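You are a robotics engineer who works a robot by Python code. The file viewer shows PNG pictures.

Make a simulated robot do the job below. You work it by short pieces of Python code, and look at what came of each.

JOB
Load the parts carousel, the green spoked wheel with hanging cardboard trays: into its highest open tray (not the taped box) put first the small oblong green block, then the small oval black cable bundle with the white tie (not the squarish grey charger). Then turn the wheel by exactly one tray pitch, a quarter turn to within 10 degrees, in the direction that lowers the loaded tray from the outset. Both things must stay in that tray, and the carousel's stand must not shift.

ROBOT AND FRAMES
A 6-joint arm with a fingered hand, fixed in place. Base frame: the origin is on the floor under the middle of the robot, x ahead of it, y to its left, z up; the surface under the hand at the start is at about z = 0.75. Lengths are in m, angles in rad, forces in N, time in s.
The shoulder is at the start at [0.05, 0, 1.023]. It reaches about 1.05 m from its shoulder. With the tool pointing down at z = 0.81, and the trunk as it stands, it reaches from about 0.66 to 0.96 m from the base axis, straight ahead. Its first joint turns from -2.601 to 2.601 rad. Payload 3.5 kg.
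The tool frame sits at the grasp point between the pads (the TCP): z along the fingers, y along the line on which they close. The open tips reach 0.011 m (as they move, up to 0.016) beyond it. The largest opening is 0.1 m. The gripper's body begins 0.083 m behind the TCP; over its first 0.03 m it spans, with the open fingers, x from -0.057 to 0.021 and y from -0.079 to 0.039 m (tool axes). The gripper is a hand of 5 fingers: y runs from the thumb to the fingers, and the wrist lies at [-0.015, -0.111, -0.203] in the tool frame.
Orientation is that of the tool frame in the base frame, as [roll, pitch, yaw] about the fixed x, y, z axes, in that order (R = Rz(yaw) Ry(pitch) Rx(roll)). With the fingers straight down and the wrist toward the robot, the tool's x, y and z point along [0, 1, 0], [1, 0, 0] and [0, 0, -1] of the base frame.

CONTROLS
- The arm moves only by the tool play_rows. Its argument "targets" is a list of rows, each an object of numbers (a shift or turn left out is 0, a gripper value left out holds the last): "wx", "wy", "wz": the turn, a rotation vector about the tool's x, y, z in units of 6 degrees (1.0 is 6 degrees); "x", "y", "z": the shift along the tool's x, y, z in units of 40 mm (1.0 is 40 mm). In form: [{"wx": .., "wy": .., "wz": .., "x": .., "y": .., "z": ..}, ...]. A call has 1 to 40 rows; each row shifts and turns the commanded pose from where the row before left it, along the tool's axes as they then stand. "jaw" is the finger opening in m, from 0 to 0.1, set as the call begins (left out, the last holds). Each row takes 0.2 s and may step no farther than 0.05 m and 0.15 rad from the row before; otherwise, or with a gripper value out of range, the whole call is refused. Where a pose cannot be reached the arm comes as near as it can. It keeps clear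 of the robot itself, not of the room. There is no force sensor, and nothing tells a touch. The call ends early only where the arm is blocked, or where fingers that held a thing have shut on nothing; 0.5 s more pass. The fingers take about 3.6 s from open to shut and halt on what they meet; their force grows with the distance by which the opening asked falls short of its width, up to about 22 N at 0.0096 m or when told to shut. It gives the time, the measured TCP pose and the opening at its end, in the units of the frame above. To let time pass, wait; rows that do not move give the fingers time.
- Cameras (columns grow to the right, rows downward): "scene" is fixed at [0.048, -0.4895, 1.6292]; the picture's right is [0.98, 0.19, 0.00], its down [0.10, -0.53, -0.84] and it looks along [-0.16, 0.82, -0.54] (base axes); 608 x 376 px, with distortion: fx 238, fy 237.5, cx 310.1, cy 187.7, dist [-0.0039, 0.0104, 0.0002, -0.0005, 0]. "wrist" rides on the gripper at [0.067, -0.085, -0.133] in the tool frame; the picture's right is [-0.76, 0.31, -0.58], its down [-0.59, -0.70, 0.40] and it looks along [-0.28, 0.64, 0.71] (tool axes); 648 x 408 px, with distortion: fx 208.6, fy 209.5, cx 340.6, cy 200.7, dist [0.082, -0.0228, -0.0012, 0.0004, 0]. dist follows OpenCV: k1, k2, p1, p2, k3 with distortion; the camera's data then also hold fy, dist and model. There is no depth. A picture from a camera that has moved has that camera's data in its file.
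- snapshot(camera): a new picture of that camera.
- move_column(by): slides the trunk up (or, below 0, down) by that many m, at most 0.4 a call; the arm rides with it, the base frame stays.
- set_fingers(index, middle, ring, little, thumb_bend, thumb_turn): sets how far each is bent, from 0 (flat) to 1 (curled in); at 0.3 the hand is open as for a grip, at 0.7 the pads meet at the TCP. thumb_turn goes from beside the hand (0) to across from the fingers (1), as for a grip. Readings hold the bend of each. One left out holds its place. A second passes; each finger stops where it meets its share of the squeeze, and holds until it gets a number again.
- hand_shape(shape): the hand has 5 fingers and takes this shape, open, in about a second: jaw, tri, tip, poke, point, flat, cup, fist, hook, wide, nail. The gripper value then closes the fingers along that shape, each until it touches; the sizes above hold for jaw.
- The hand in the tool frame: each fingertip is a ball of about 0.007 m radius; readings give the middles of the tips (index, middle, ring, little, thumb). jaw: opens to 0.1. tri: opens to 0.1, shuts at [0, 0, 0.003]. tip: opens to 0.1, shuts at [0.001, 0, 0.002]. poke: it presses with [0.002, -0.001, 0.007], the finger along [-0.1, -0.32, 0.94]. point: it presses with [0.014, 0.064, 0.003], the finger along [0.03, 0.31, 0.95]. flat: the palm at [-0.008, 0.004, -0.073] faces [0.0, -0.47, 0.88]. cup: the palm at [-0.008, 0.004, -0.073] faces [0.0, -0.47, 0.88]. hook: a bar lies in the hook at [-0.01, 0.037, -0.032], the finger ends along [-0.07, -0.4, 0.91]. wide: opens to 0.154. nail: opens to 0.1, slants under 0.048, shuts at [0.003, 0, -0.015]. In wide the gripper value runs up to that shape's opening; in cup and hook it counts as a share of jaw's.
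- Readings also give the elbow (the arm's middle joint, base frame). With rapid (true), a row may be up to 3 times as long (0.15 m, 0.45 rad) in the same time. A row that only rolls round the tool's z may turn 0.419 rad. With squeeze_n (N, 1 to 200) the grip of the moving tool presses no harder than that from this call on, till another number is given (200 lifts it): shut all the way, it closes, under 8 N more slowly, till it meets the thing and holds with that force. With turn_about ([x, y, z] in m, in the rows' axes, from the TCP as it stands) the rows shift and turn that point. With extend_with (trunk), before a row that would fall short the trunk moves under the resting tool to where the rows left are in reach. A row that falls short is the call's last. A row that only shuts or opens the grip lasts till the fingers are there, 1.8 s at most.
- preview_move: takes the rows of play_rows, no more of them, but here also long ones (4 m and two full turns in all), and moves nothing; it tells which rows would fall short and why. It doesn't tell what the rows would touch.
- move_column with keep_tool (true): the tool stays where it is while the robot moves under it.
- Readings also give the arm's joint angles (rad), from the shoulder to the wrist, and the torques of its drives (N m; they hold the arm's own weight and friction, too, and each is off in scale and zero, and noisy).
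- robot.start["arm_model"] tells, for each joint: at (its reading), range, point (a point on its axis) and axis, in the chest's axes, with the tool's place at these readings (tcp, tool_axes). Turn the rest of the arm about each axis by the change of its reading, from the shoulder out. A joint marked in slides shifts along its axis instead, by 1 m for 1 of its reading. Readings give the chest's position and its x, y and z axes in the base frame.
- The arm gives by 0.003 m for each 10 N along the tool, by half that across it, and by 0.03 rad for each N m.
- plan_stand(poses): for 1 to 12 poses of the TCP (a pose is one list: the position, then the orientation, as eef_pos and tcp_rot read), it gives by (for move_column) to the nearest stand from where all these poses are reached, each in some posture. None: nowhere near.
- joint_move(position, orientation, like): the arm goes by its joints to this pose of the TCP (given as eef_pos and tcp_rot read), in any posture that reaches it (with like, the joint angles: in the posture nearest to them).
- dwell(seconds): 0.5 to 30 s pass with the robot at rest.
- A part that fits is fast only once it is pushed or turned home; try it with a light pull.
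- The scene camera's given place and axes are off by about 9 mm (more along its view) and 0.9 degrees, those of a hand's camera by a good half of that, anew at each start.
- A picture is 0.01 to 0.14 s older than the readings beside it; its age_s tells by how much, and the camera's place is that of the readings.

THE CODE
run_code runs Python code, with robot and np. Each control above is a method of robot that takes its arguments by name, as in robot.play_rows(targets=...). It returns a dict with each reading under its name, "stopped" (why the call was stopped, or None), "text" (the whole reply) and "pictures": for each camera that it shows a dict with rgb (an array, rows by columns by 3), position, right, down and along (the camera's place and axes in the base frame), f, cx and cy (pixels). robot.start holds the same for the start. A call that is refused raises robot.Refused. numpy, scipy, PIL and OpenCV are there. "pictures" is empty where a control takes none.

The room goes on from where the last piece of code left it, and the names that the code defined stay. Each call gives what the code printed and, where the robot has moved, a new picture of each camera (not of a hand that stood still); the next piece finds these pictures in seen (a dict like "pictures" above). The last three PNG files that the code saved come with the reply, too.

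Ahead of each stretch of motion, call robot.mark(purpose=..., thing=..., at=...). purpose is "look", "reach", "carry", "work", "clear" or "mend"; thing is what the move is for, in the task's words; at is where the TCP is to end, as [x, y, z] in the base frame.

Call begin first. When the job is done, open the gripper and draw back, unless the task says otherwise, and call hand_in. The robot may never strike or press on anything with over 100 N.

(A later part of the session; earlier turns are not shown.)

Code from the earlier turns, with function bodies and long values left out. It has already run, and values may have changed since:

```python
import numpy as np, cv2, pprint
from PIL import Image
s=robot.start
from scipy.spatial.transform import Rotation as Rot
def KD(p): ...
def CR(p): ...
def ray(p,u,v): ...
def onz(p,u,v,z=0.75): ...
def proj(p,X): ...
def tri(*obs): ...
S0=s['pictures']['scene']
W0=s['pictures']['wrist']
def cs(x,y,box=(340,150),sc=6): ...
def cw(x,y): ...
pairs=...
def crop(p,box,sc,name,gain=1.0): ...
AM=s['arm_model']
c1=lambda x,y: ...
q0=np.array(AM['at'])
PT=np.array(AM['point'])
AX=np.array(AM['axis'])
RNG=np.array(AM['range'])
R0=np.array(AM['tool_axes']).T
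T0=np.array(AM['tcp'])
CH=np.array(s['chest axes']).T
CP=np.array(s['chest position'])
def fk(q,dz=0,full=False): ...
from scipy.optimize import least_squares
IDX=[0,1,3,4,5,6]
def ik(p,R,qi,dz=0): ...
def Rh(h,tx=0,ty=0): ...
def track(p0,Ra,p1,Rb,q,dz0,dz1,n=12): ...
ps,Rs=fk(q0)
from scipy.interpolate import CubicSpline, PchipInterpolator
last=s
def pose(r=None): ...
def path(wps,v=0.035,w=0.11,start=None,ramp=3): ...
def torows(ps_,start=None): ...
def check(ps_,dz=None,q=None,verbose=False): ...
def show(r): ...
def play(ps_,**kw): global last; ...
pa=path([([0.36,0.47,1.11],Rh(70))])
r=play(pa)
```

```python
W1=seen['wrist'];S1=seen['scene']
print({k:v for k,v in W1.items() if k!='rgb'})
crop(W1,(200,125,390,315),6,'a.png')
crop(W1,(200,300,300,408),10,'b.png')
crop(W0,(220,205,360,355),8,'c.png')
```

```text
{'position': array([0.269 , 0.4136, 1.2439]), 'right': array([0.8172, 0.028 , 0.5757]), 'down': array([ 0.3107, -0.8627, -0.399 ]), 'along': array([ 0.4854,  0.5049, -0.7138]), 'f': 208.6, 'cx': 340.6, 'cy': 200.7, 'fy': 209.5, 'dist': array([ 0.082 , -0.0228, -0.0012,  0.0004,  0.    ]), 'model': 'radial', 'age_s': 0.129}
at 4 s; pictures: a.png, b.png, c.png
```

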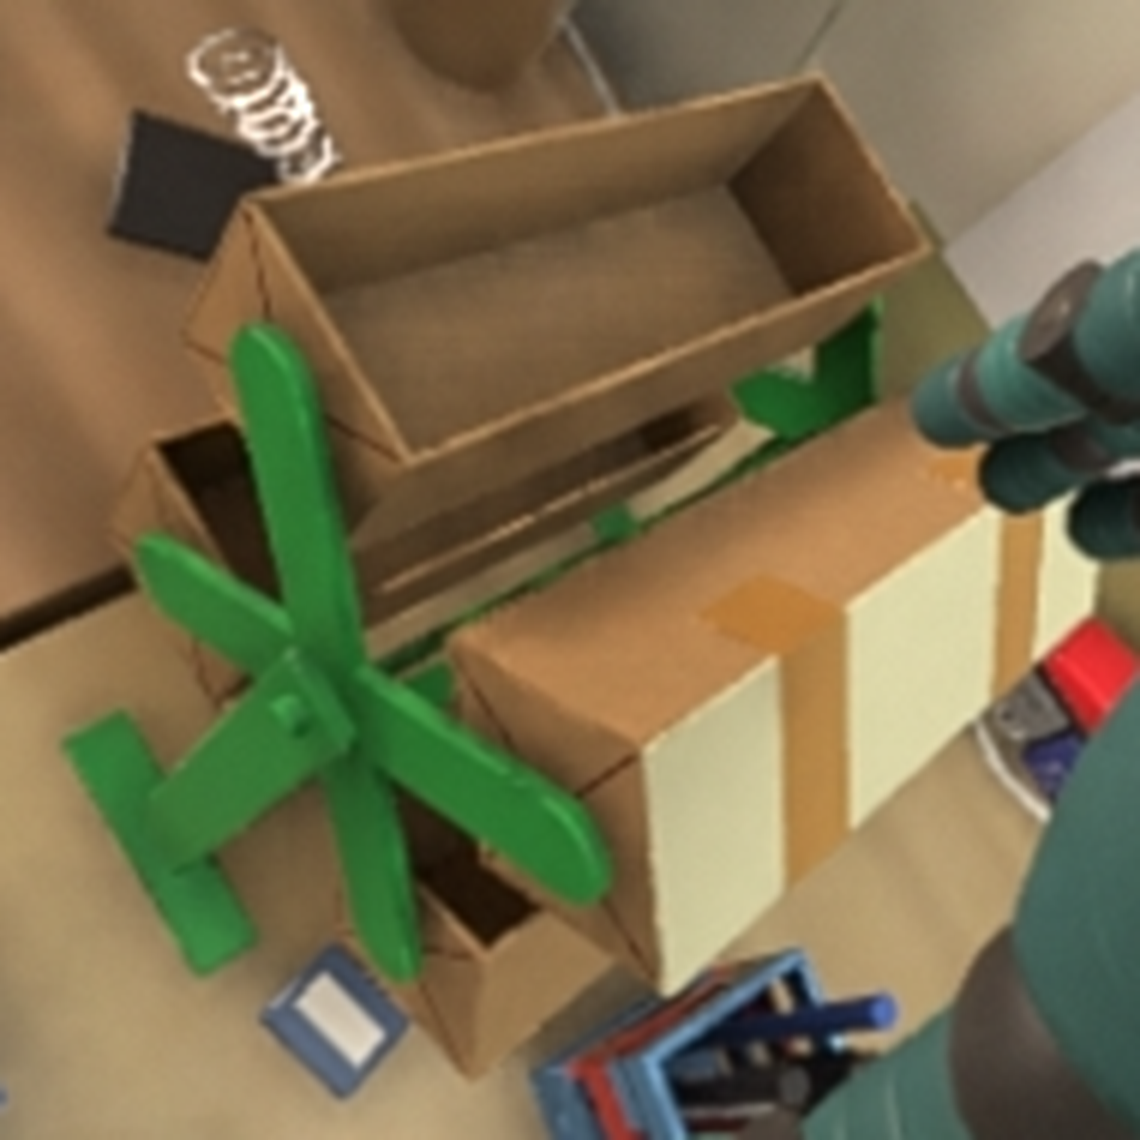

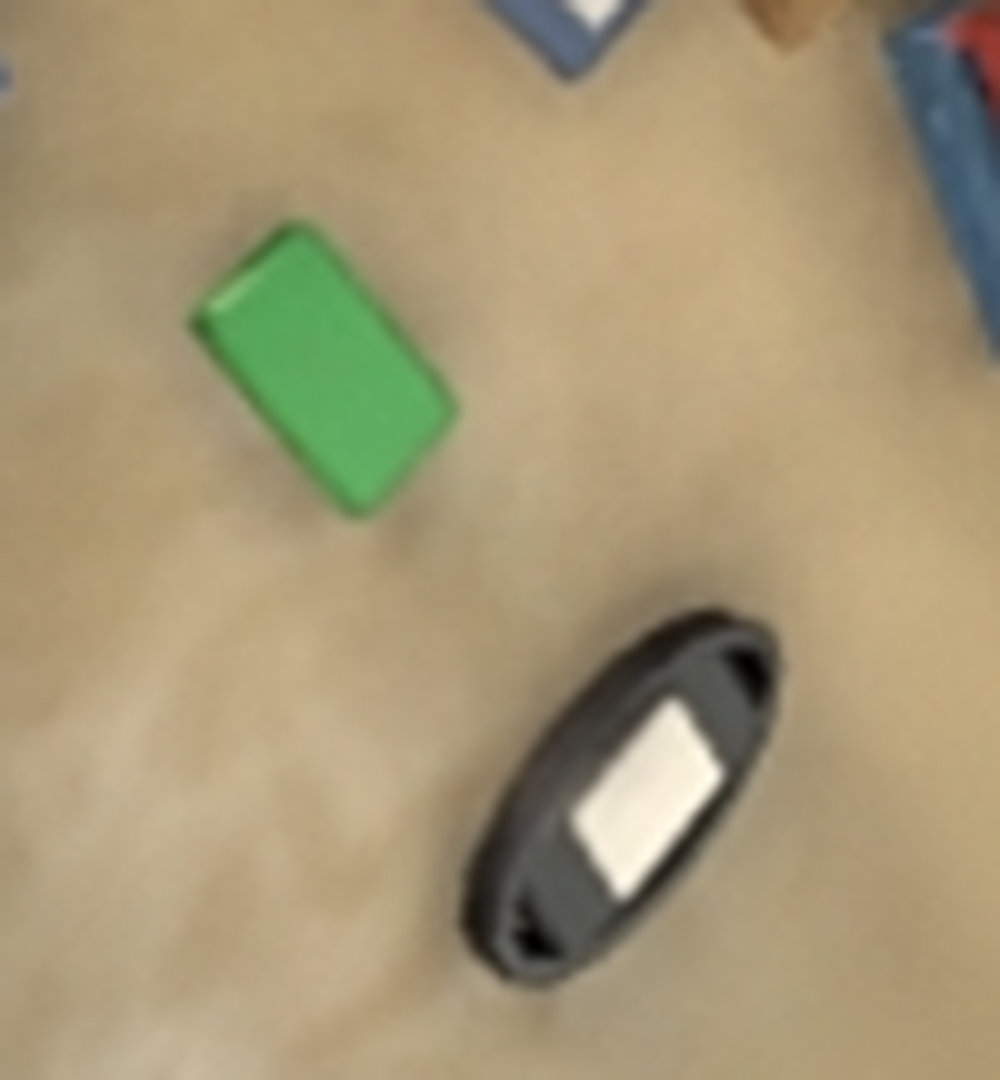

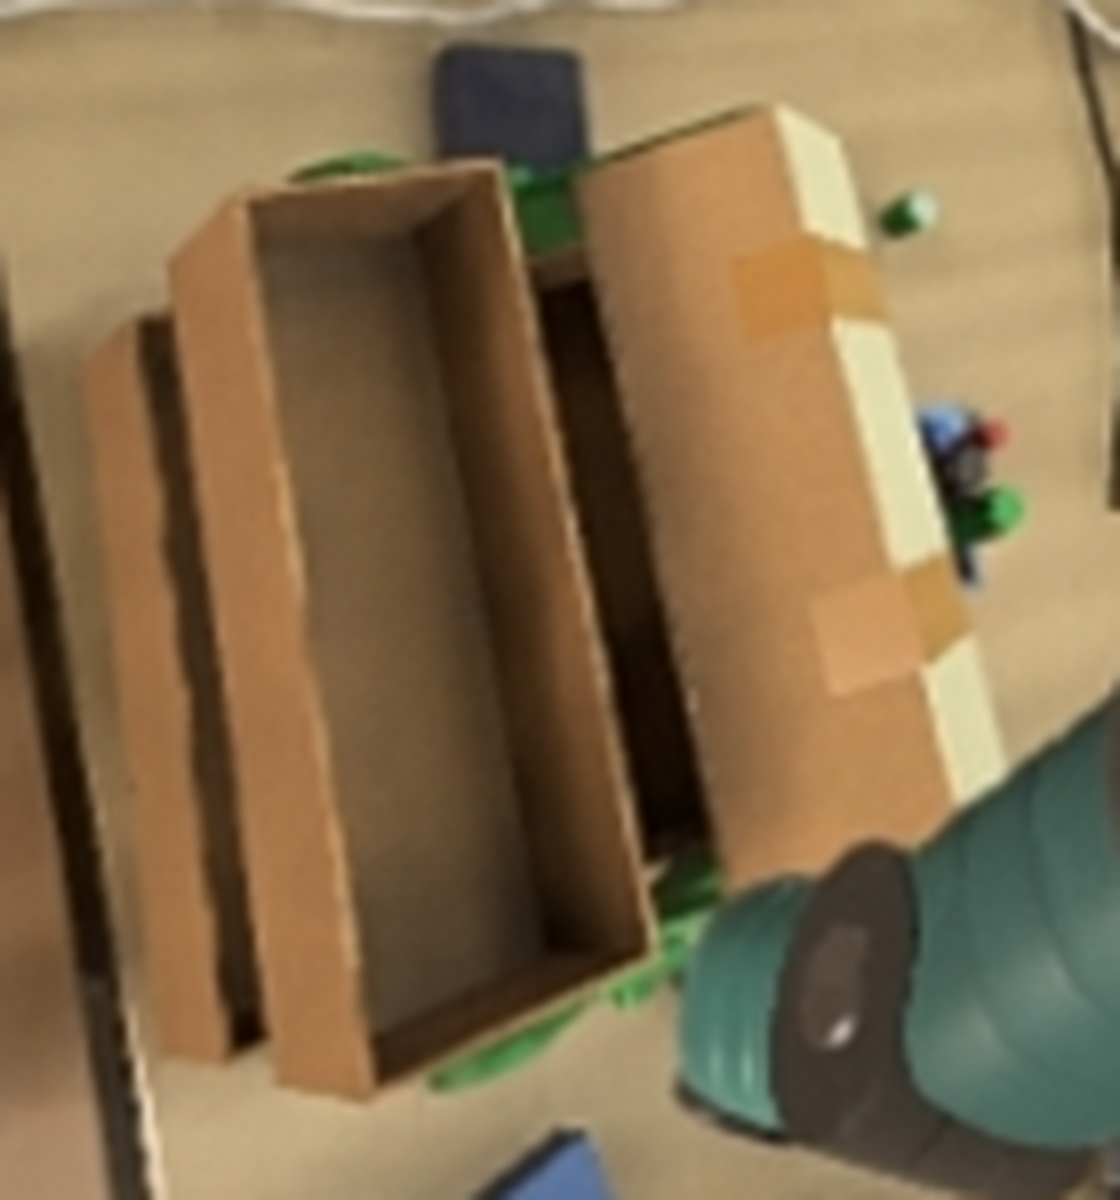

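```python
w1=lambda x,y: cs(x,y,(200,125),6); w0=lambda x,y: cs(x,y,(220,205),8); w1b=lambda x,y: cs(x,y,(200,300),10)
def blob(p,u,v,test,r=30):
    a=p['rgb'].astype(float);m=test(a[...,0],a[...,1],a[...,2]).astype(np.uint8)
    m=cv2.morphologyEx(m,cv2.MORPH_CLOSE,np.ones((2,2),np.uint8),anchor=(0,0)) if False else m
    cn,_=cv2.findContours(m,cv2.RETR_EXTERNAL,cv2.CHAIN_APPROX_NONE);best=None
    for c in cn:
        h=cv2.convexHull(c);M=cv2.moments(h)
        if M['m00']<3:continue
        x,y=M['m10']/M['m00'],M['m01']/M['m00'];d=np.hypot(x-u,y-v)
        if best is None or d<best[0]:best=(d,x,y)
    return best[1:]
lime=lambda r,g,b:(g-b>70)&(g-r>20)
PIC={'S0':S0,'W0':W0,'W1':W1}
OBS={
'rimNL':{'W1':w1(246,198),'W0':w0(368,1098),'S0':c1(140,213)},
'rimNR':{'W1':w1(410,465),'W0':w0(654,955),'S0':c1(228,292)},
'rimFR':{'W1':w1(927,250),'W0':w0(500,158),'S0':c1(516,176)},
'rimFL':{'W1':w1(818,73),'W0':w0(240,197),'S0':c1(412,116)},
'botNL':{'W1':w1(183,340),'W0':w0(275,1082)},
'boxNT':{'W1':w1(643,752),'S0':c1(405,325)},
'boxNL':{'W1':w1(665,997),'S0':c1(476,466)},
'boxFT':{'W0':w0(778,104),'S0':c1(680,206)},
'boxFL':{'W0':w0(838,138),'S0':c1(750,336),'W1':w1(1093,615)},
't1nt':{'W1':w1(778,655),'W0':w0(922,668),'S0':c1(470,293)},
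't1ft':{'W1':w1(847,607),'W0':w0(896,572),'S0':c1(503,280)},
't1nl':{'W1':w1(783,893),'W0':w0(972,637),'S0':c1(535,437)},
't1fl':{'W1':w1(850,830),'W0':w0(950,548),'S0':c1(567,422)},
't2nl':{'W1':w1(994,702),'W0':w0(890,325),'S0':c1(668,372)},
't2fl':{'W1':w1(1034,664),'W0':w0(868,250),'S0':c1(697,358)},
'spokeT':{'W1':w1(252,328),'W0':w0(432,1085),'S0':c1(168,260)},
'spokeR':{'W1':w1(600,885),'S0':c1(420,398)},
'spokeB':{'W1':w1(402,980),'S0':c1(348,648)},
'spokeL':{'W1':w1(140,545),'S0':c1(108,495)},
'axle':{'W1':w1(287,714),'W0':w0(622,997)},
'footR':{'W1':w1(228,955),'S0':c1(238,785)},
'footL':{'W1':w1(95,725),'S0':c1(95,676)},
'btrayNRtop':{'W1':w1(487,952),'S0':c1(393,575)},
'btrayNRbot':{'W1':w1(470,1078),'S0':c1(422,708)},
'sd':{'W1':w1(340,1020),'S0':c1(327,817)},
'block':{'W1':w1b(327,372),'S0':c1(297,907)},
'tie':{'W1':w1b(647,797),'S0':c1(488,1020)},
'penblue':{'W1':w1(882,1012),'S0':c1(703,627)},
'n1':{'W0':blob(W0,301,87,lambda r,g,b:(g-r>35)),'W1':blob(W1,477,95,lambda r,g,b:(g-r>35)),'S0':blob(S0,461,142,lambda r,g,b:(g-r>30))},
'n2':{'W0':blob(W0,339,43,lime),'W1':blob(W1,547,62,lime),'S0':blob(S0,473,127,lime)},
}
print(OBS['n1'],OBS['n2'])
def adj(p,e):
    q=dict(p);C=CR(p);U,_,V=np.linalg.svd(C);C=U@V
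    q['position']=np.array(p['position'])+C.T@e[:3];C2=Rot.from_rotvec(e[3:]).as_matrix().T@C
    q['right'],q['down'],q['along']=C2;return q
def overlay(p,pts,box,sc,name,lines=(),rad=None):
    im=np.array(Image.fromarray(p['rgb']).crop(box).resize(((box[2]-box[0])*sc,(box[3]-box[1])*sc),Image.LANCZOS))
    f=lambda X:((proj(p,X)-box[:2]+.5)*sc-.5)
    for X in pts:
        u=f(X)[0];cv2.circle(im,tuple(int(a) for a in u),3,(255,0,0),-1)
        if rad:
            d=np.array(X)-p['position'];d/=np.linalg.norm(d);a=np.cross(d,[0,1,0.1]);a/=np.linalg.norm(a);b=np.cross(d,a)
            t=np.linspace(0,2*np.pi,40)[:,None];cv2.polylines(im,[f(X+rad*(a*np.cos(t)+b*np.sin(t))).astype(np.int32)],True,(255,255,0),1,cv2.LINE_AA)
    for L in lines:
        L=np.array(L);LL=np.concatenate([np.linspace(L[i],L[i+1],8) for i in range(len(L)-1)])
        cv2.polylines(im,[f(LL).astype(np.int32)],False,(255,0,255),1,cv2.LINE_AA)
    Image.fromarray(im).save(name)
def BA(extra=None):
    ks=list(OBS);X0=np.array([tri(*[(PIC[c],*uv) for c,uv in OBS[k].items()])[0] for k in ks])
    def f(x):
        cam={c:adj(p,x[:6] if c[0]=='S' else x[6:12]) for c,p in PIC.items()};X=x[12:].reshape(-1,3)
        r=[x[:3]/.006,x[3:6]/.01,x[6:9]/.0035,x[9:12]/.006]
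        for c in PIC:
            ii=[i for i,k in enumerate(ks) if c in OBS[k]]
            if ii:r.append(((proj(cam[c],X[ii])-np.array([OBS[ks[i]][c] for i in ii]))/.5).ravel())
        if extra:r.append(extra(cam,dict(zip(ks,X))))
        return np.concatenate(r)
    r=least_squares(f,np.r_[np.zeros(12),X0.ravel()],loss='soft_l1',x_scale=.01)
    x=r.x;cov=np.linalg.inv(r.jac.T@r.jac);sd=np.sqrt(np.diag(cov))
    print('scene',x[:6],'wrist',x[6:12],'sd',sd[6:12])
    X=dict(zip(ks,x[12:].reshape(-1,3)))
    for i,k in enumerate(ks):
        print(k,X[k],sd[12+3*i:15+3*i],{c:round(float(np.linalg.norm(proj(adj(PIC[c],x[:6] if c[0]=='S' else x[6:12]),X[k])[0]-uv)),1) for c,uv in OBS[k].items()})
    return x[:6],x[6:12],X
ES,EW,XP=BA()
r1=last
p,R=pose();tips=[p+R@t for t in np.array(last['fingertips'])]
overlay(adj(W1,EW),tips,(280,150,460,370),5,'a.png',rad=.007)
```

```text
{'W0': (299.9360393603936, 86.33948339483395), 'W1': (476.4978577549271, 93.77035132819194), 'S0': (461.46938775510205, 142.05442176870747)} {'W0': (337.7268800813008, 44.14735772357723), 'W1': (546.2956963633476, 62.599333015721776), 'S0': (473.29569892473114, 127.24462365591397)}
scene [ 0.0026 -0.0016 -0.0022  0.0033  0.0122 -0.0106] wrist [-0.0001 -0.0043  0.004   0.0031  0.0006  0.0016] sd [0.0028 0.0029 0.0036 0.0048 0.0034 0.0051]
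rimNL [0.2796 0.5953 1.0055] [0.0014 0.0015 0.0049] {'W1': 0.1, 'W0': 0.2, 'S0': 0.3}
rimNR [0.3231 0.5482 1.0035] [0.0013 0.0013 0.0051] {'W1': 0.1, 'W0': 0.2, 'S0': 2.6}
rimFR [0.4607 0.6737 1.0046] [0.0017 0.0019 0.0053] {'W1': 0.4, 'W0': 0.8, 'S0': 0.5}
rimFL [0.4163 0.7195 1.007 ] [0.0015 0.0016 0.0052] {'W1': 0.6, 'W0': 0.3, 'S0': 0.7}
botNL [0.2797 0.5952 0.9431] [0.0015 0.0016 0.0052] {'W1': 0.1, 'W0': 0.2}
boxNT [0.3725 0.4925 1.0251] [0.002  0.0017 0.0058] {'W1': 0.1, 'S0': 0.2}
boxNL [0.4042 0.4567 0.9827] [0.002  0.0011 0.0057] {'W1': 0.0, 'S0': 0.1}
boxFT [0.5122 0.619  1.0257] [0.0019 0.0015 0.0056] {'W0': 0.1, 'S0': 0.1}
boxFL [0.5451 0.5826 0.9814] [0.0017 0.0012 0.0054] {'W0': 0.1, 'S0': 0.4, 'W1': 0.2}
t1nt [0.4002 0.5184 1.0271] [0.0012 0.001  0.0051] {'W1': 0.1, 'W0': 0.3, 'S0': 0.4}
t1ft [0.4177 0.5343 1.0269] [0.0013 0.0011 0.0051] {'W1': 0.2, 'W0': 0.4, 'S0': 0.2}
t1nl [0.432  0.4813 0.9833] [0.0013 0.0008 0.0053] {'W1': 0.1, 'W0': 0.1, 'S0': 0.1}
t1fl [0.45   0.4983 0.9841] [0.0013 0.0008 0.0053] {'W1': 0.1, 'W0': 0.1, 'S0': 0.6}
t2nl [0.4994 0.5424 0.9839] [0.0014 0.001  0.0053] {'W1': 0.1, 'W0': 0.1, 'S0': 0.2}
t2fl [0.5168 0.5585 0.9829] [0.0015 0.0011 0.0053] {'W1': 0.1, 'W0': 0.2, 'S0': 0.3}
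spokeT [0.2886 0.5774 0.9875] [0.0016 0.0016 0.0052] {'W1': 0.5, 'W0': 0.9, 'S0': 1.1}
spokeR [0.3779 0.4726 1.0015] [0.0019 0.0013 0.0058] {'W1': 0.1, 'S0': 0.4}
spokeB [0.3834 0.4705 0.8679] [0.0019 0.0014 0.0065] {'W1': 0.1, 'S0': 0.3}
spokeL [0.2897 0.5774 0.8572] [0.0017 0.0028 0.0076] {'W1': 0.0, 'S0': 0.1}
axle [0.3261 0.5167 0.927 ] [0.0014 0.0013 0.0056] {'W1': 0.3, 'W0': 0.3}
footR [0.3582 0.487  0.7642] [0.002  0.0018 0.0075] {'W1': 0.1, 'S0': 0.2}
footL [0.2998 0.5514 0.7651] [0.0019 0.0025 0.008 ] {'W1': 0.0, 'S0': 0.1}
btrayNRtop [0.3911 0.4732 0.9085] [0.0019 0.0013 0.0063] {'W1': 0.0, 'S0': 0.1}
btrayNRbot [0.4115 0.4492 0.8563] [0.002  0.0013 0.0065] {'W1': 0.1, 'S0': 0.2}
sd [0.3967 0.4706 0.767 ] [0.0021 0.0017 0.0073] {'W1': 0.0, 'S0': 0.1}
block [0.3715 0.403  0.7728] [0.0021 0.0015 0.0069] {'W1': 0.0, 'S0': 0.1}
tie [0.4377 0.344  0.7814] [0.0023 0.0015 0.0066] {'W1': 0.0, 'S0': 0.1}
penblue [0.5196 0.471  0.904 ] [0.0026 0.0013 0.0063] {'W1': 0.1, 'S0': 0.2}
n1 [0.6094 0.7996 1.1797] [0.0022 0.0018 0.0049] {'W0': 0.2, 'W1': 0.2, 'S0': 0.1}
n2 [0.6289 0.7838 1.2652] [0.0023 0.0018 0.0049] {'W0': 0.4, 'W1': 0.2, 'S0': 0.2}
at 4 s; pictures: a.png
```

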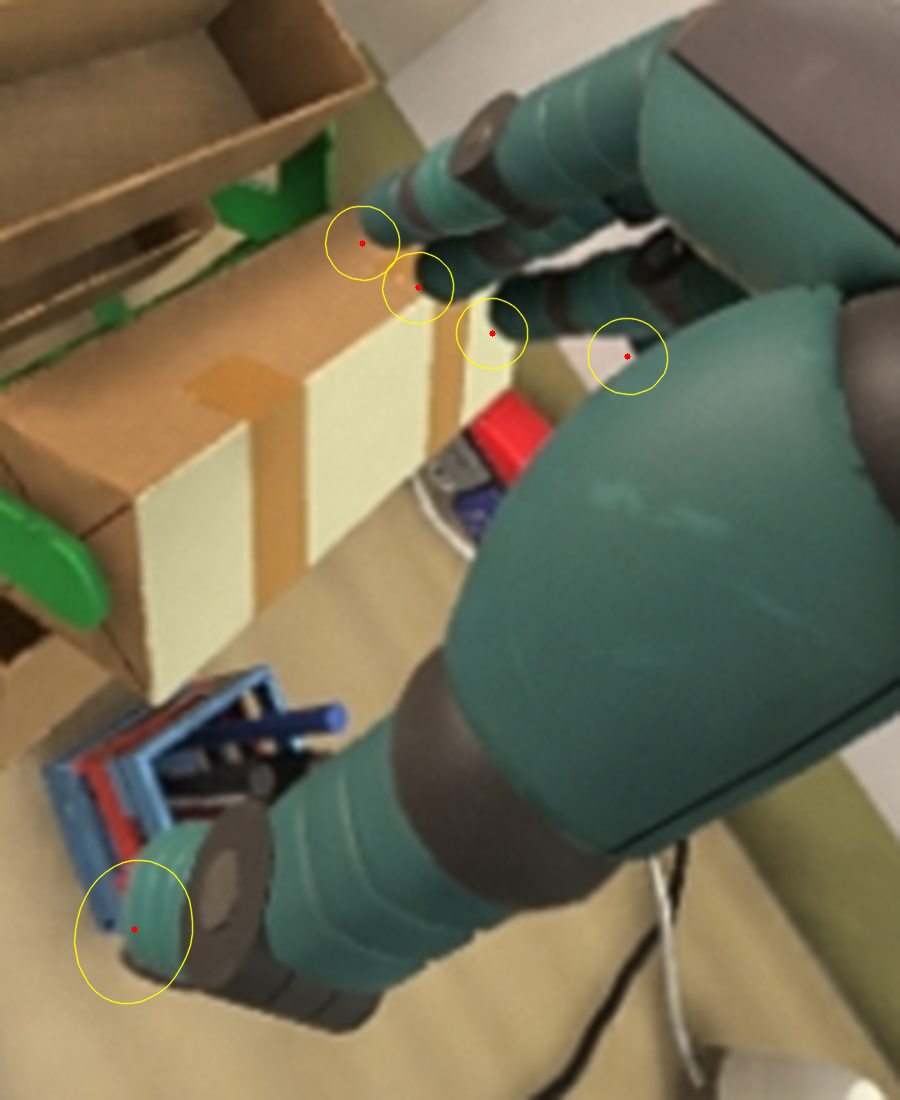

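```python
ft=lambda x,y: cs(x,y,(280,150),5)
TIPOBS=[('W1',tips[0],ft(394,212),1.),('W1',tips[1],ft(450,268),1.),('W1',tips[2],ft(525,307),1.),('W1',tips[4],ft(184,893),2.)]
def extra(cam,X):
    return np.concatenate([(proj(cam[c],P)[0]-uv)/sd for c,P,uv,sd in TIPOBS])
ES,EW,XP=BA(extra)
overlay(adj(W1,EW),tips,(280,150,460,370),5,'a.png',rad=.007)
p_,R_=pose(s);overlay(adj(W0,EW),[p_+R_@t for t in np.array(s['fingertips'])],(280,150,460,370),5,'b.png',rad=.007)
```

```text
scene [ 0.0016  0.0013 -0.0041 -0.0014  0.0104 -0.0101] wrist [-0.0054  0.0014  0.0098  0.0073 -0.0007  0.0008] sd [0.0009 0.0012 0.0017 0.0028 0.0035 0.0049]
rimNL [0.2791 0.5949 0.9952] [0.0012 0.0014 0.0014] {'W1': 0.1, 'W0': 0.2, 'S0': 0.4}
rimNR [0.323  0.5476 0.993 ] [0.001  0.0012 0.0017] {'W1': 0.1, 'W0': 0.2, 'S0': 2.6}
rimFR [0.4606 0.674  0.9946] [0.0016 0.0017 0.0022] {'W1': 0.4, 'W0': 0.7, 'S0': 0.6}
rimFL [0.4157 0.7197 0.9971] [0.0014 0.0015 0.0019] {'W1': 0.5, 'W0': 0.2, 'S0': 0.7}
botNL [0.2792 0.5948 0.9326] [0.0012 0.0015 0.0019] {'W1': 0.2, 'W0': 0.2}
boxNT [0.3723 0.4912 1.0159] [0.0019 0.0016 0.0037] {'W1': 0.1, 'S0': 0.2}
boxNL [0.4043 0.4558 0.9729] [0.0018 0.0011 0.0034] {'W1': 0.0, 'S0': 0.1}
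boxFT [0.5124 0.6192 1.0153] [0.0019 0.0014 0.0028] {'W0': 0.0, 'S0': 0.1}
boxFL [0.5458 0.5828 0.971 ] [0.0016 0.0012 0.0023] {'W0': 0.1, 'S0': 0.3, 'W1': 0.2}
t1nt [0.4005 0.5178 1.0168] [0.001  0.0009 0.0018] {'W1': 0.2, 'W0': 0.4, 'S0': 0.4}
t1ft [0.4179 0.5338 1.0166] [0.0011 0.001  0.0019] {'W1': 0.3, 'W0': 0.6, 'S0': 0.2}
t1nl [0.4325 0.4808 0.9727] [0.0011 0.0008 0.0022] {'W1': 0.1, 'W0': 0.2, 'S0': 0.2}
t1fl [0.4506 0.4979 0.9735] [0.0012 0.0008 0.0022] {'W1': 0.1, 'W0': 0.0, 'S0': 0.5}
t2nl [0.5    0.5424 0.9734] [0.0013 0.001  0.0022] {'W1': 0.1, 'W0': 0.1, 'S0': 0.2}
t2fl [0.5174 0.5586 0.9724] [0.0014 0.0011 0.0022] {'W1': 0.1, 'W0': 0.1, 'S0': 0.3}
spokeT [0.2882 0.5769 0.9771] [0.0013 0.0015 0.002 ] {'W1': 0.5, 'W0': 0.9, 'S0': 1.1}
spokeR [0.3778 0.4715 0.9921] [0.0018 0.0013 0.0036] {'W1': 0.1, 'S0': 0.4}
spokeB [0.3837 0.47   0.8567] [0.0017 0.0014 0.0042] {'W1': 0.1, 'S0': 0.3}
spokeL [0.2893 0.5775 0.8454] [0.0015 0.0029 0.0055] {'W1': 0.0, 'S0': 0.1}
axle [0.3261 0.5161 0.916 ] [0.0011 0.0012 0.0027] {'W1': 0.2, 'W0': 0.3}
footR [0.3585 0.487  0.7516] [0.0017 0.0018 0.0051] {'W1': 0.1, 'S0': 0.2}
footL [0.2995 0.5517 0.7522] [0.0017 0.0025 0.0058] {'W1': 0.0, 'S0': 0.1}
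btrayNRtop [0.3914 0.4726 0.8979] [0.0017 0.0013 0.004 ] {'W1': 0.0, 'S0': 0.1}
btrayNRbot [0.412  0.4488 0.845 ] [0.0018 0.0012 0.0041] {'W1': 0.1, 'S0': 0.2}
sd [0.3972 0.4705 0.7544] [0.0019 0.0016 0.0049] {'W1': 0.0, 'S0': 0.1}
block [0.372  0.4024 0.7606] [0.0017 0.0014 0.0044] {'W1': 0.0, 'S0': 0.1}
tie [0.4388 0.3433 0.7692] [0.0019 0.0014 0.004 ] {'W1': 0.0, 'S0': 0.1}
penblue [0.5206 0.4709 0.8928] [0.0025 0.0012 0.0037] {'W1': 0.1, 'S0': 0.1}
n1 [0.6093 0.8003 1.1705] [0.0021 0.0017 0.0016] {'W0': 0.0, 'W1': 0.1, 'S0': 0.1}
n2 [0.6289 0.7843 1.2564] [0.0023 0.0017 0.0017] {'W0': 0.7, 'W1': 0.4, 'S0': 0.3}
at 4 s; pictures: a.png, b.png
```

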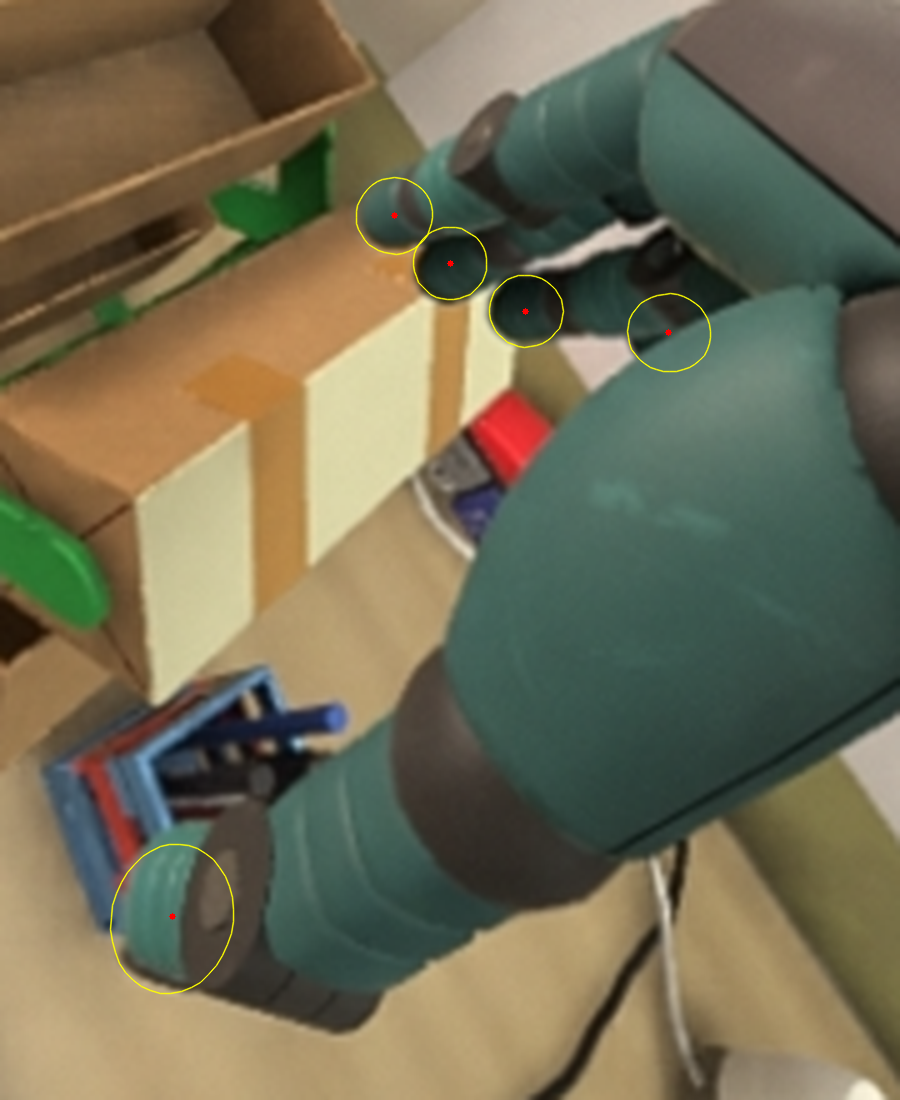

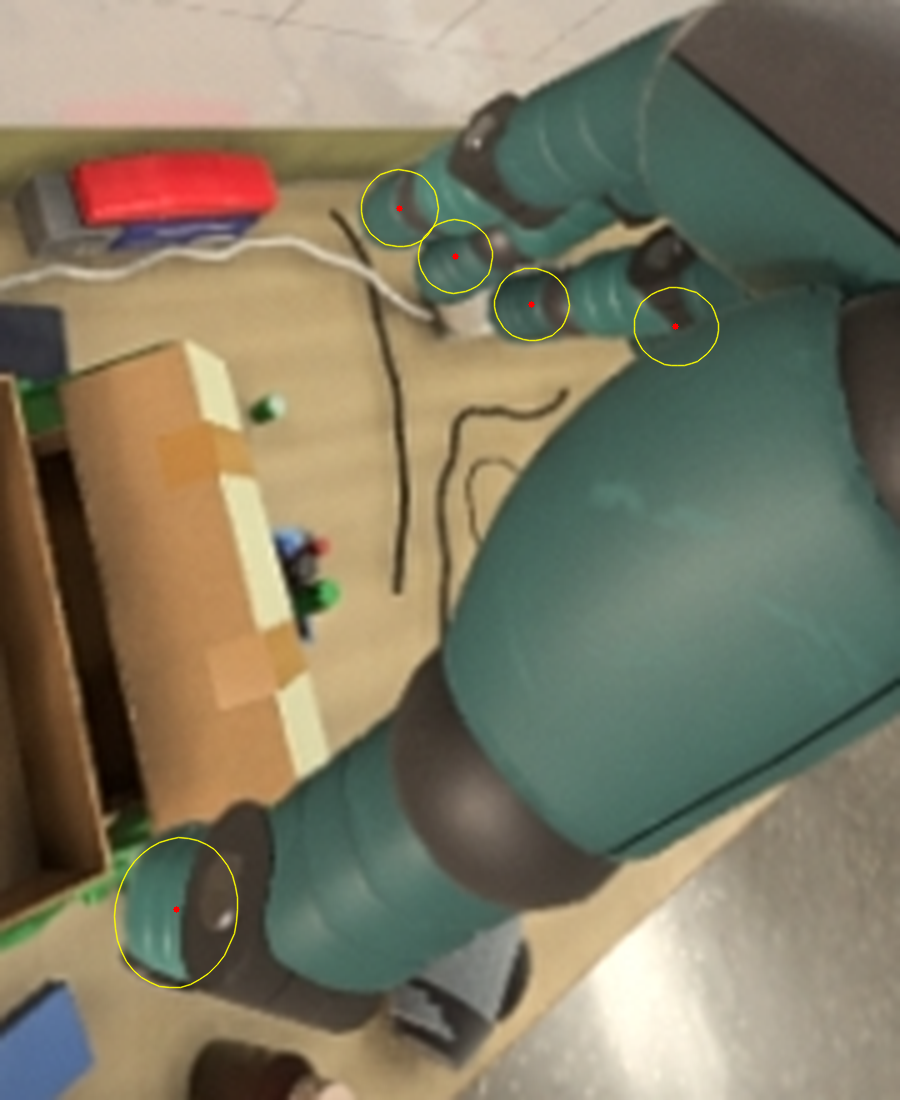

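```python
for r_,W in((s,W0),(r1,W1)):
    p_,R_=pose(r_);print(R_.T@(W['position']-p_),(CR(W)@R_).ravel())
sn=robot.snapshot(camera='wrist');print({k:v for k,v in sn.items() if k!='pictures'}, sn['pictures']['wrist']['position'])
A1=adj(W1,EW);AS=adj(S0,ES);A0=adj(W0,EW)
B=np.array([onz(A1,*w1b(*a),0.7606) for a in[(197,315),(303,220),(463,410),(358,525)]]);print(B,np.linalg.norm(B-np.roll(B,1,0),axis=1),B.mean(0))
d=B[2]+B[3]-B[0]-B[1];print('block dir',np.degrees(np.arctan2(d[1],d[0])))
U=np.array([onz(A1,*w1b(*a),0.769) for a in[(510,980),(762,630),(568,815),(675,695),(725,775),(620,900),(555,760),(715,820)]]);print(U)
d=U[1]-U[0];print('bundle',np.linalg.norm(d),np.degrees(np.arctan2(d[1],d[0])))
def ortho(p,c,half,z,name,res=0.0003):
    n=int(2*half/res);g=(np.arange(n)-n/2)*res
    X,Y=np.meshgrid(c[0]+g,c[1]-g);P=np.c_[X.ravel(),Y.ravel(),np.full(n*n,z)]
    K,D=KD(p);Xc=(P-p['position'])@CR(p).T;x=Xc[:,0]/Xc[:,2];y=Xc[:,1]/Xc[:,2];r2=x*x+y*y;k=1+D[0]*r2+D[1]*r2*r2
    u=K[0,0]*(x*k+2*D[2]*x*y+D[3]*(r2+2*x*x))+K[0,2];v=K[1,1]*(y*k+D[2]*(r2+2*y*y)+2*D[3]*x*y)+K[1,2]
    im=cv2.remap(p['rgb'],u.reshape(n,n).astype(np.float32),v.reshape(n,n).astype(np.float32),cv2.INTER_CUBIC)
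    st=0.02 if half<.15 else .05
    for x in np.arange(np.ceil((c[0]-half)/st)*st,c[0]+half,st):
        i=int((x-c[0])/res+n/2);cv2.line(im,(i,0),(i,n),(0,255,255),1);cv2.putText(im,'%.2f'%x,(i+2,12),0,.4,(255,0,0))
    for y in np.arange(np.ceil((c[1]-half)/st)*st,c[1]+half,st):
        i=int((c[1]-y)/res+n/2);cv2.line(im,(0,i),(n,i),(0,255,255),1);cv2.putText(im,'%.2f'%y,(2,i-2),0,.4,(255,0,0))
    Image.fromarray(im).save(name)
ortho(A1,(0.405,0.37),.09,.765,'a.png',.0002)
ortho(AS,(0.405,0.37),.09,.765,'b.png',.0002)
ortho(A1,(0.38,0.48),.25,.755,'c.png',.0005)
for k,(a,b) in pairs.items():
    print(k,*tri((AS,*cs(*a)),(A0,*cw(*b))))
```

```text
[ 0.0673 -0.0841 -0.1333] [-0.7551  0.3094 -0.578  -0.5902 -0.7048  0.3937 -0.2856  0.6384  0.7148]
[ 0.0675 -0.0842 -0.1348] [-0.7567  0.3066 -0.5774 -0.5889 -0.7033  0.3982 -0.2839  0.6413  0.7129]
{'stopped': None, 'text': 'taken', 'taken': ''} [0.269  0.4136 1.2439]
[[0.349  0.4107 0.7606]
 [0.3614 0.4245 0.7606]
 [0.396  0.3966 0.7606]
 [0.3832 0.3811 0.7606]] [0.0452 0.0185 0.0445 0.0201] [0.3724 0.4032 0.7606]
block dir -39.83191100118944
[[0.4215 0.3228 0.769 ]
 [0.4546 0.3642 0.769 ]
 [0.4258 0.3421 0.769 ]
 [0.4406 0.3563 0.769 ]
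 [0.452  0.345  0.769 ]
 [0.4373 0.3306 0.769 ]
 [0.4219 0.3492 0.769 ]
 [0.4515 0.3393 0.769 ]]
bundle 0.05300405209078827 51.42398643452727
bottlecap [0.3026 0.3249 0.8578] [0.0018131094808731011, 0.0018131094808731844]
tray near right [0.3172 0.5478 0.9868] [0.0061352162373738035, 0.006135216237373917]
tray far right [0.459  0.6731 0.9946] [0.001553802036593869, 0.0015538020365936686]
tray far left [0.419  0.7192 0.9943] [0.001520024986585686, 0.001520024986585568]
tray near left [0.2789 0.5949 0.9934] [0.001322239715733525, 0.001322239715733396]
box far top [0.5124 0.6189 1.0137] [0.00036488358277372797, 0.00036488358277369235]
box far low [0.5446 0.5849 0.9741] [0.0006341225226372652, 0.000634122522637152]
bluebar corner [0.2951 0.42   0.7876] [0.007542080374464065, 0.007542080374464108]
bluebar c2 [0.2631 0.4694 0.8071] [0.04312971994141306, 0.043129719941413146]
greensmall [0.6812 0.4591 0.7687] [0.00036904422974472835, 0.0003690442297447759]
pen green [0.5169 0.4326 0.8826] [0.00012540675649881923, 0.00012540675649888423]
pen red [0.5391 0.4481 0.8863] [0.00017585028230837307, 0.00017585028230847477]
stapler left [0.7214 0.6853 0.8009] [0.003971583877207107, 0.003971583877206993]
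at 4 s; pictures: a.png, b.png, c.png
```

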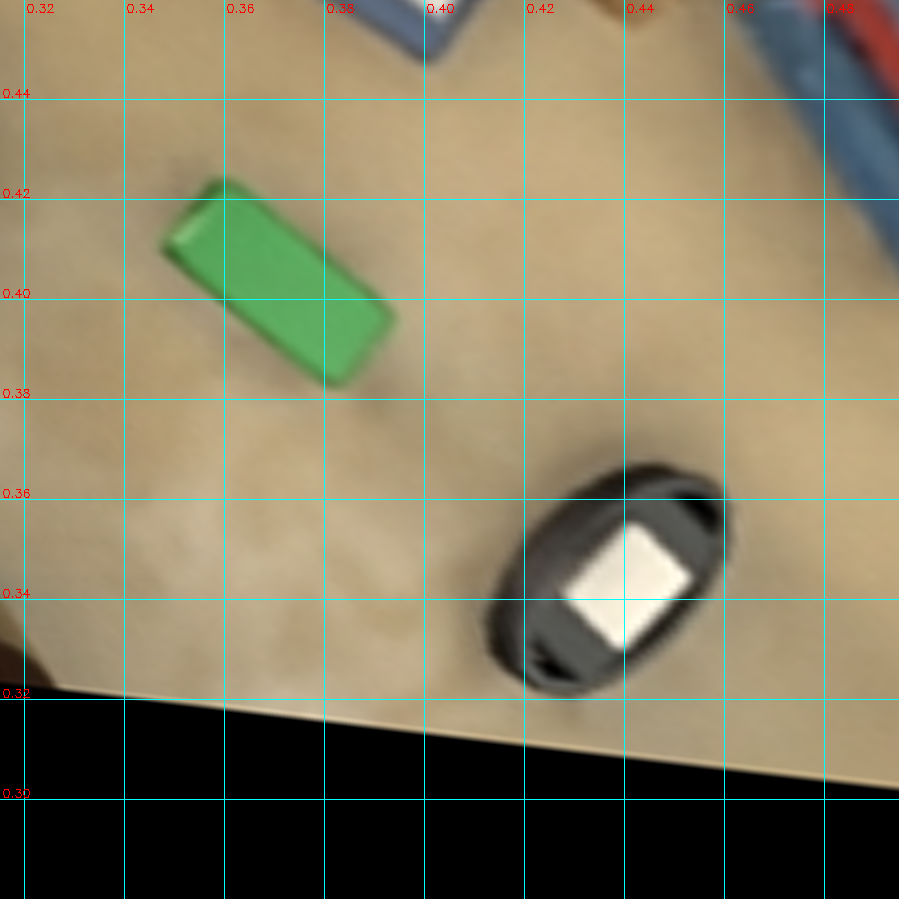

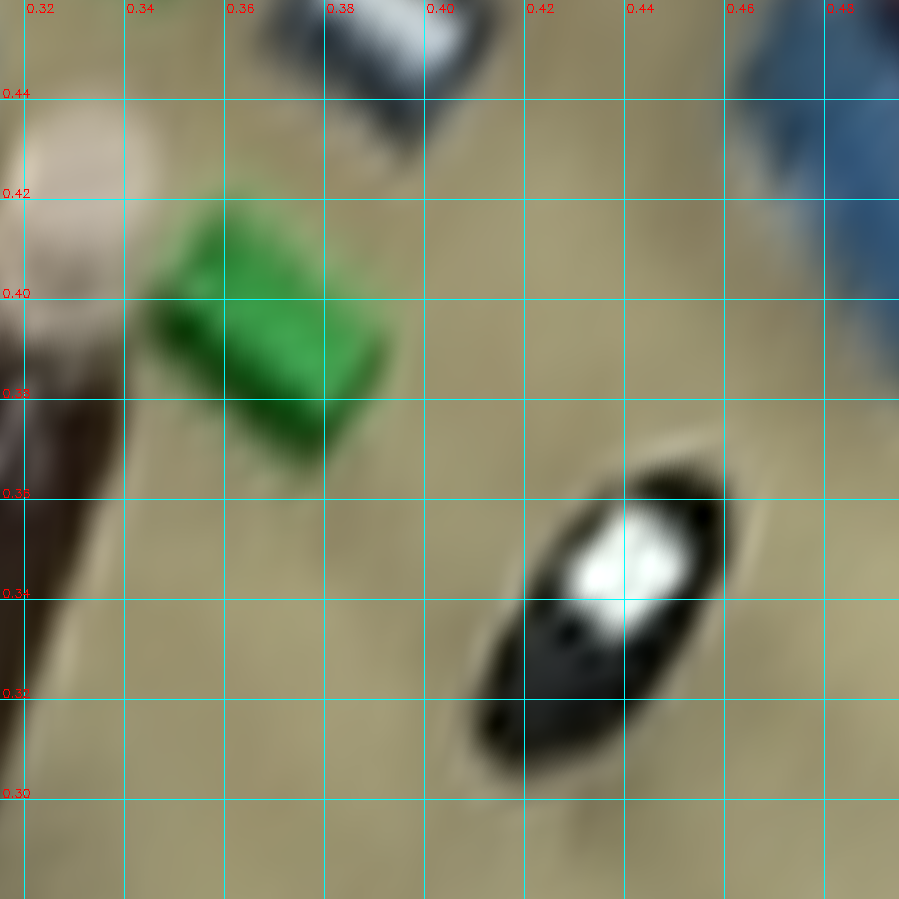

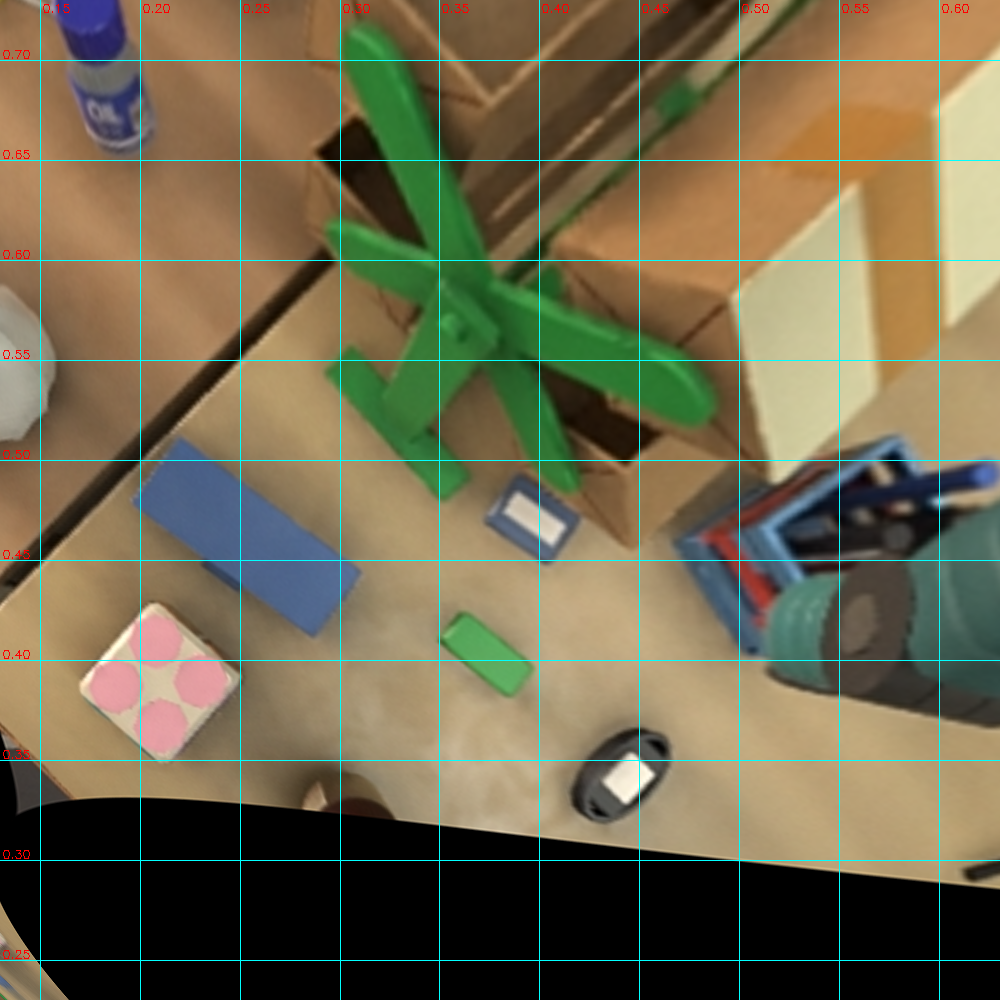

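```python
H=np.mean([XP[k] for k in('spokeT','spokeR','spokeB','spokeL')],0)
aa=np.radians(42.5);Av=np.array([np.cos(aa),np.sin(aa),0]);Lv=np.array([np.sin(aa),-np.cos(aa),0]);Z=np.array([0,0,1.])
def C(a,l,z): return np.array([H[0],H[1],0])+a*Av+l*Lv+z*Z
def toC(P): P=np.atleast_2d(P);d=P-H;return np.c_[d@Av,d@Lv,P[:,2]]
Rg=Rh(140,0,-9)
print('wrist offset in carousel axes',Rg@np.array([-.015,-.111,-.203])@Av)
Pb=np.array([.372,.403,.761])
pa=path([(C(-.045,.145,1.045),Rh(112,0,-3)),(C(-.055,.155,.92),Rh(138,0,-8)),(C(-.056,.135,.815),Rg)])
check(pa,verbose=True)
corn=np.array([[-.058,.04,-.04],[-.058,.03,-.09],[-.058,-.04,-.127],[.015,.065,0],[-.01,.065,0],[.02,.065,-.03],[-.058,.0,-.03],[0,-.06,.01]])
for a,b in pa: print(np.round(toC(a+corn@b.T),3).tolist())
print(robot.preview_move(targets=torows(pa))['text'])
robot.mark(purpose='reach',thing='small oblong green block',at=Pb.tolist())
last=robot.hand_shape(shape='tip');show(last)
```

```text
wrist offset in carousel axes -0.0023075324554434435
[0.3636 0.4645 1.1087] [-0.8789  2.1302  0.      0.0636  0.222  -1.5202 -0.3131] 0.064
[0.3687 0.4548 1.1075] [-0.8445  2.1288  0.      0.0625  0.2757 -1.5382 -0.3943] 0.062
[0.3759 0.4412 1.1036] [-0.7962  2.1217  0.      0.0611  0.3504 -1.5666 -0.514 ] 0.061
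[0.3835 0.4266 1.0962] [-0.7458  2.107   0.      0.06    0.4276 -1.6012 -0.6503] 0.06
[0.39   0.4136 1.0863] [-0.7028  2.0866  0.      0.0592  0.4934 -1.6366 -0.783 ] 0.059
[0.395  0.4024 1.0741] [-0.6679  2.0617  0.      0.0586  0.5476 -1.6719 -0.9119] 0.059
[0.3983 0.3933 1.0602] [-0.6418  2.0334  0.      0.0581  0.5903 -1.7061 -1.0366] 0.058
[0.3995 0.3867 1.0449] [-0.6251  2.0029  0.      0.0576  0.6221 -1.7382 -1.1565] 0.058
[0.3995 0.3821 1.0264] [-0.6149  1.9667  0.      0.0559  0.6458 -1.7622 -1.2773] 0.056
[0.3994 0.3785 1.0038] [-0.6074  1.9231  0.      0.0532  0.6629 -1.778  -1.4035] 0.053
[0.3993 0.3754 0.9766] [-0.6021  1.8708  0.      0.0499  0.6727 -1.7861 -1.5358] 0.05
[0.3991 0.3731 0.9426] [-0.599   1.806   0.      0.0455  0.674  -1.778  -1.6676] 0.046
[0.3985 0.3728 0.9076] [-0.5993  1.7398  0.      0.0396  0.6692 -1.7399 -1.7472] 0.04
[0.3948 0.376  0.8731] [-0.6082  1.6736  0.      0.0339  0.6648 -1.6861 -1.7991] 0.034
[0.3899 0.3807 0.8439] [-0.6209  1.6168  0.      0.0306  0.6625 -1.6352 -1.8334] 0.031
[0.3864 0.3846 0.8246] [-0.631   1.579   0.      0.0295  0.6618 -1.5997 -1.8516] 0.029
[0.3847 0.3866 0.815 ] [-0.6363  1.5601  0.      0.0293  0.6617 -1.5816 -1.8594] 0.029
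rows 17 min margin 0.0293 q end [-0.6363  1.5601  0.      0.0293  0.6617 -1.5816 -1.8594]
[[0.044, 0.094, 1.149], [0.036, 0.099, 1.199], [-0.025, 0.134, 1.236], [0.031, 0.019, 1.109], [0.043, 0.04, 1.109], [0.028, 0.014, 1.139], [0.009, 0.114, 1.139], [-0.071, 0.093, 1.099]]
[[0.043, 0.101, 1.148], [0.035, 0.106, 1.198], [-0.024, 0.144, 1.235], [0.025, 0.026, 1.108], [0.038, 0.047, 1.108], [0.022, 0.022, 1.138], [0.01, 0.123, 1.138], [-0.072, 0.106, 1.098]]
[[0.042, 0.11, 1.144], [0.034, 0.116, 1.194], [-0.022, 0.159, 1.231], [0.016, 0.037, 1.104], [0.032, 0.057, 1.104], [0.013, 0.033, 1.134], [0.01, 0.134, 1.134], [-0.073, 0.126, 1.094]]
[[0.039, 0.118, 1.137], [0.031, 0.125, 1.187], [-0.019, 0.173, 1.224], [0.006, 0.049, 1.096], [0.024, 0.066, 1.096], [0.002, 0.045, 1.126], [0.01, 0.146, 1.127], [-0.073, 0.147, 1.086]]
[[0.036, 0.124, 1.127], [0.028, 0.131, 1.177], [-0.016, 0.185, 1.214], [-0.004, 0.059, 1.086], [0.015, 0.075, 1.087], [-0.009, 0.055, 1.116], [0.01, 0.155, 1.117], [-0.072, 0.165, 1.076]]
[[0.032, 0.128, 1.116], [0.025, 0.135, 1.166], [-0.014, 0.194, 1.203], [-0.015, 0.068, 1.074], [0.006, 0.081, 1.075], [-0.02, 0.065, 1.104], [0.01, 0.161, 1.106], [-0.07, 0.181, 1.064]]
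[[0.027, 0.129, 1.103], [0.021, 0.137, 1.153], [-0.012, 0.199, 1.189], [-0.026, 0.074, 1.06], [-0.003, 0.086, 1.061], [-0.031, 0.072, 1.089], [0.009, 0.165, 1.093], [-0.068, 0.193, 1.05]]
[[0.021, 0.127, 1.088], [0.015, 0.136, 1.138], [-0.011, 0.2, 1.175], [-0.036, 0.079, 1.044], [-0.013, 0.088, 1.045], [-0.042, 0.077, 1.074], [0.008, 0.165, 1.078], [-0.066, 0.201, 1.035]]
[[0.015, 0.123, 1.07], [0.009, 0.132, 1.12], [-0.01, 0.199, 1.157], [-0.047, 0.082, 1.025], [-0.022, 0.088, 1.027], [-0.053, 0.08, 1.055], [0.006, 0.162, 1.06], [-0.062, 0.207, 1.016]]
[[0.009, 0.119, 1.049], [0.003, 0.128, 1.099], [-0.01, 0.197, 1.135], [-0.056, 0.085, 1.003], [-0.032, 0.088, 1.005], [-0.064, 0.083, 1.032], [0.004, 0.159, 1.039], [-0.058, 0.21, 0.994]]
[[0.002, 0.115, 1.023], [-0.004, 0.125, 1.072], [-0.01, 0.195, 1.109], [-0.066, 0.088, 0.975], [-0.041, 0.089, 0.978], [-0.074, 0.087, 1.004], [0.002, 0.155, 1.013], [-0.054, 0.213, 0.967]]
[[-0.005, 0.111, 0.99], [-0.011, 0.122, 1.039], [-0.011, 0.192, 1.076], [-0.074, 0.091, 0.941], [-0.049, 0.089, 0.944], [-0.082, 0.091, 0.97], [-0.001, 0.151, 0.98], [-0.049, 0.215, 0.933]]
[[-0.008, 0.109, 0.955], [-0.014, 0.12, 1.005], [-0.012, 0.19, 1.042], [-0.077, 0.091, 0.905], [-0.052, 0.089, 0.909], [-0.086, 0.092, 0.934], [-0.002, 0.149, 0.946], [-0.048, 0.214, 0.898]]
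[[-0.01, 0.104, 0.921], [-0.016, 0.115, 0.971], [-0.013, 0.185, 1.007], [-0.078, 0.087, 0.871], [-0.054, 0.084, 0.875], [-0.088, 0.088, 0.9], [-0.003, 0.143, 0.911], [-0.047, 0.209, 0.863]]
[[-0.011, 0.097, 0.892], [-0.017, 0.108, 0.942], [-0.014, 0.178, 0.978], [-0.079, 0.08, 0.842], [-0.055, 0.077, 0.845], [-0.089, 0.082, 0.87], [-0.004, 0.136, 0.883], [-0.047, 0.202, 0.834]]
[[-0.011, 0.091, 0.873], [-0.017, 0.102, 0.923], [-0.014, 0.172, 0.959], [-0.079, 0.075, 0.822], [-0.055, 0.072, 0.826], [-0.089, 0.076, 0.851], [-0.004, 0.131, 0.863], [-0.047, 0.197, 0.815]]
[[-0.011, 0.089, 0.864], [-0.017, 0.1, 0.913], [-0.014, 0.17, 0.95], [-0.079, 0.072, 0.813], [-0.055, 0.069, 0.817], [-0.089, 0.074, 0.842], [-0.004, 0.128, 0.854], [-0.047, 0.194, 0.805]]
would fall short: row 7, 8, 9, 10, 11, 12, 13 (row 7: the arm would meet the robot's body; short by 0.007 m and 0.052 rad; another posture of the arm reaches the last pose; with extend_with the robot looks for a place from which the rows are in reach)
fingertips at the last pose, as now bent (base frame): [[0.338, 0.416, 0.816], [0.348, 0.431, 0.815], [0.358, 0.443, 0.821], [0.369, 0.45, 0.844], [0.429, 0.348, 0.814]]
{'stopped': None, 'time_s': 4.7, 'eef_pos': [0.3605, 0.4697, 1.1098], 'tcp_rot': [-3.141, -0.002, 2.791], 'opening': 0.0999, 'shape': 'tip', 'bend': [0.3, 0.9, 0.91, 0.91, 0.29, 0.98], 'fingertips': [[0.0008, 0.0551, 0.0003], [-0.0094, -0.011, -0.0303], [-0.0238, -0.0161, -0.035], [-0.0347, -0.0132, -0.0412], [0.0002, -0.0584, 0.0031]], 'joint angles': [-0.892, 2.133, 0.0, 0.063, 0.197, -1.515, -0.274], 'joint torques': [-1.1, 14.98, -0.53, 12.77, 0.14, 0.71, 0.21], 'chest position': [-0.0014, 0.0023, 1.0229]}
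at 5 s; pictures: scene, wrist
```

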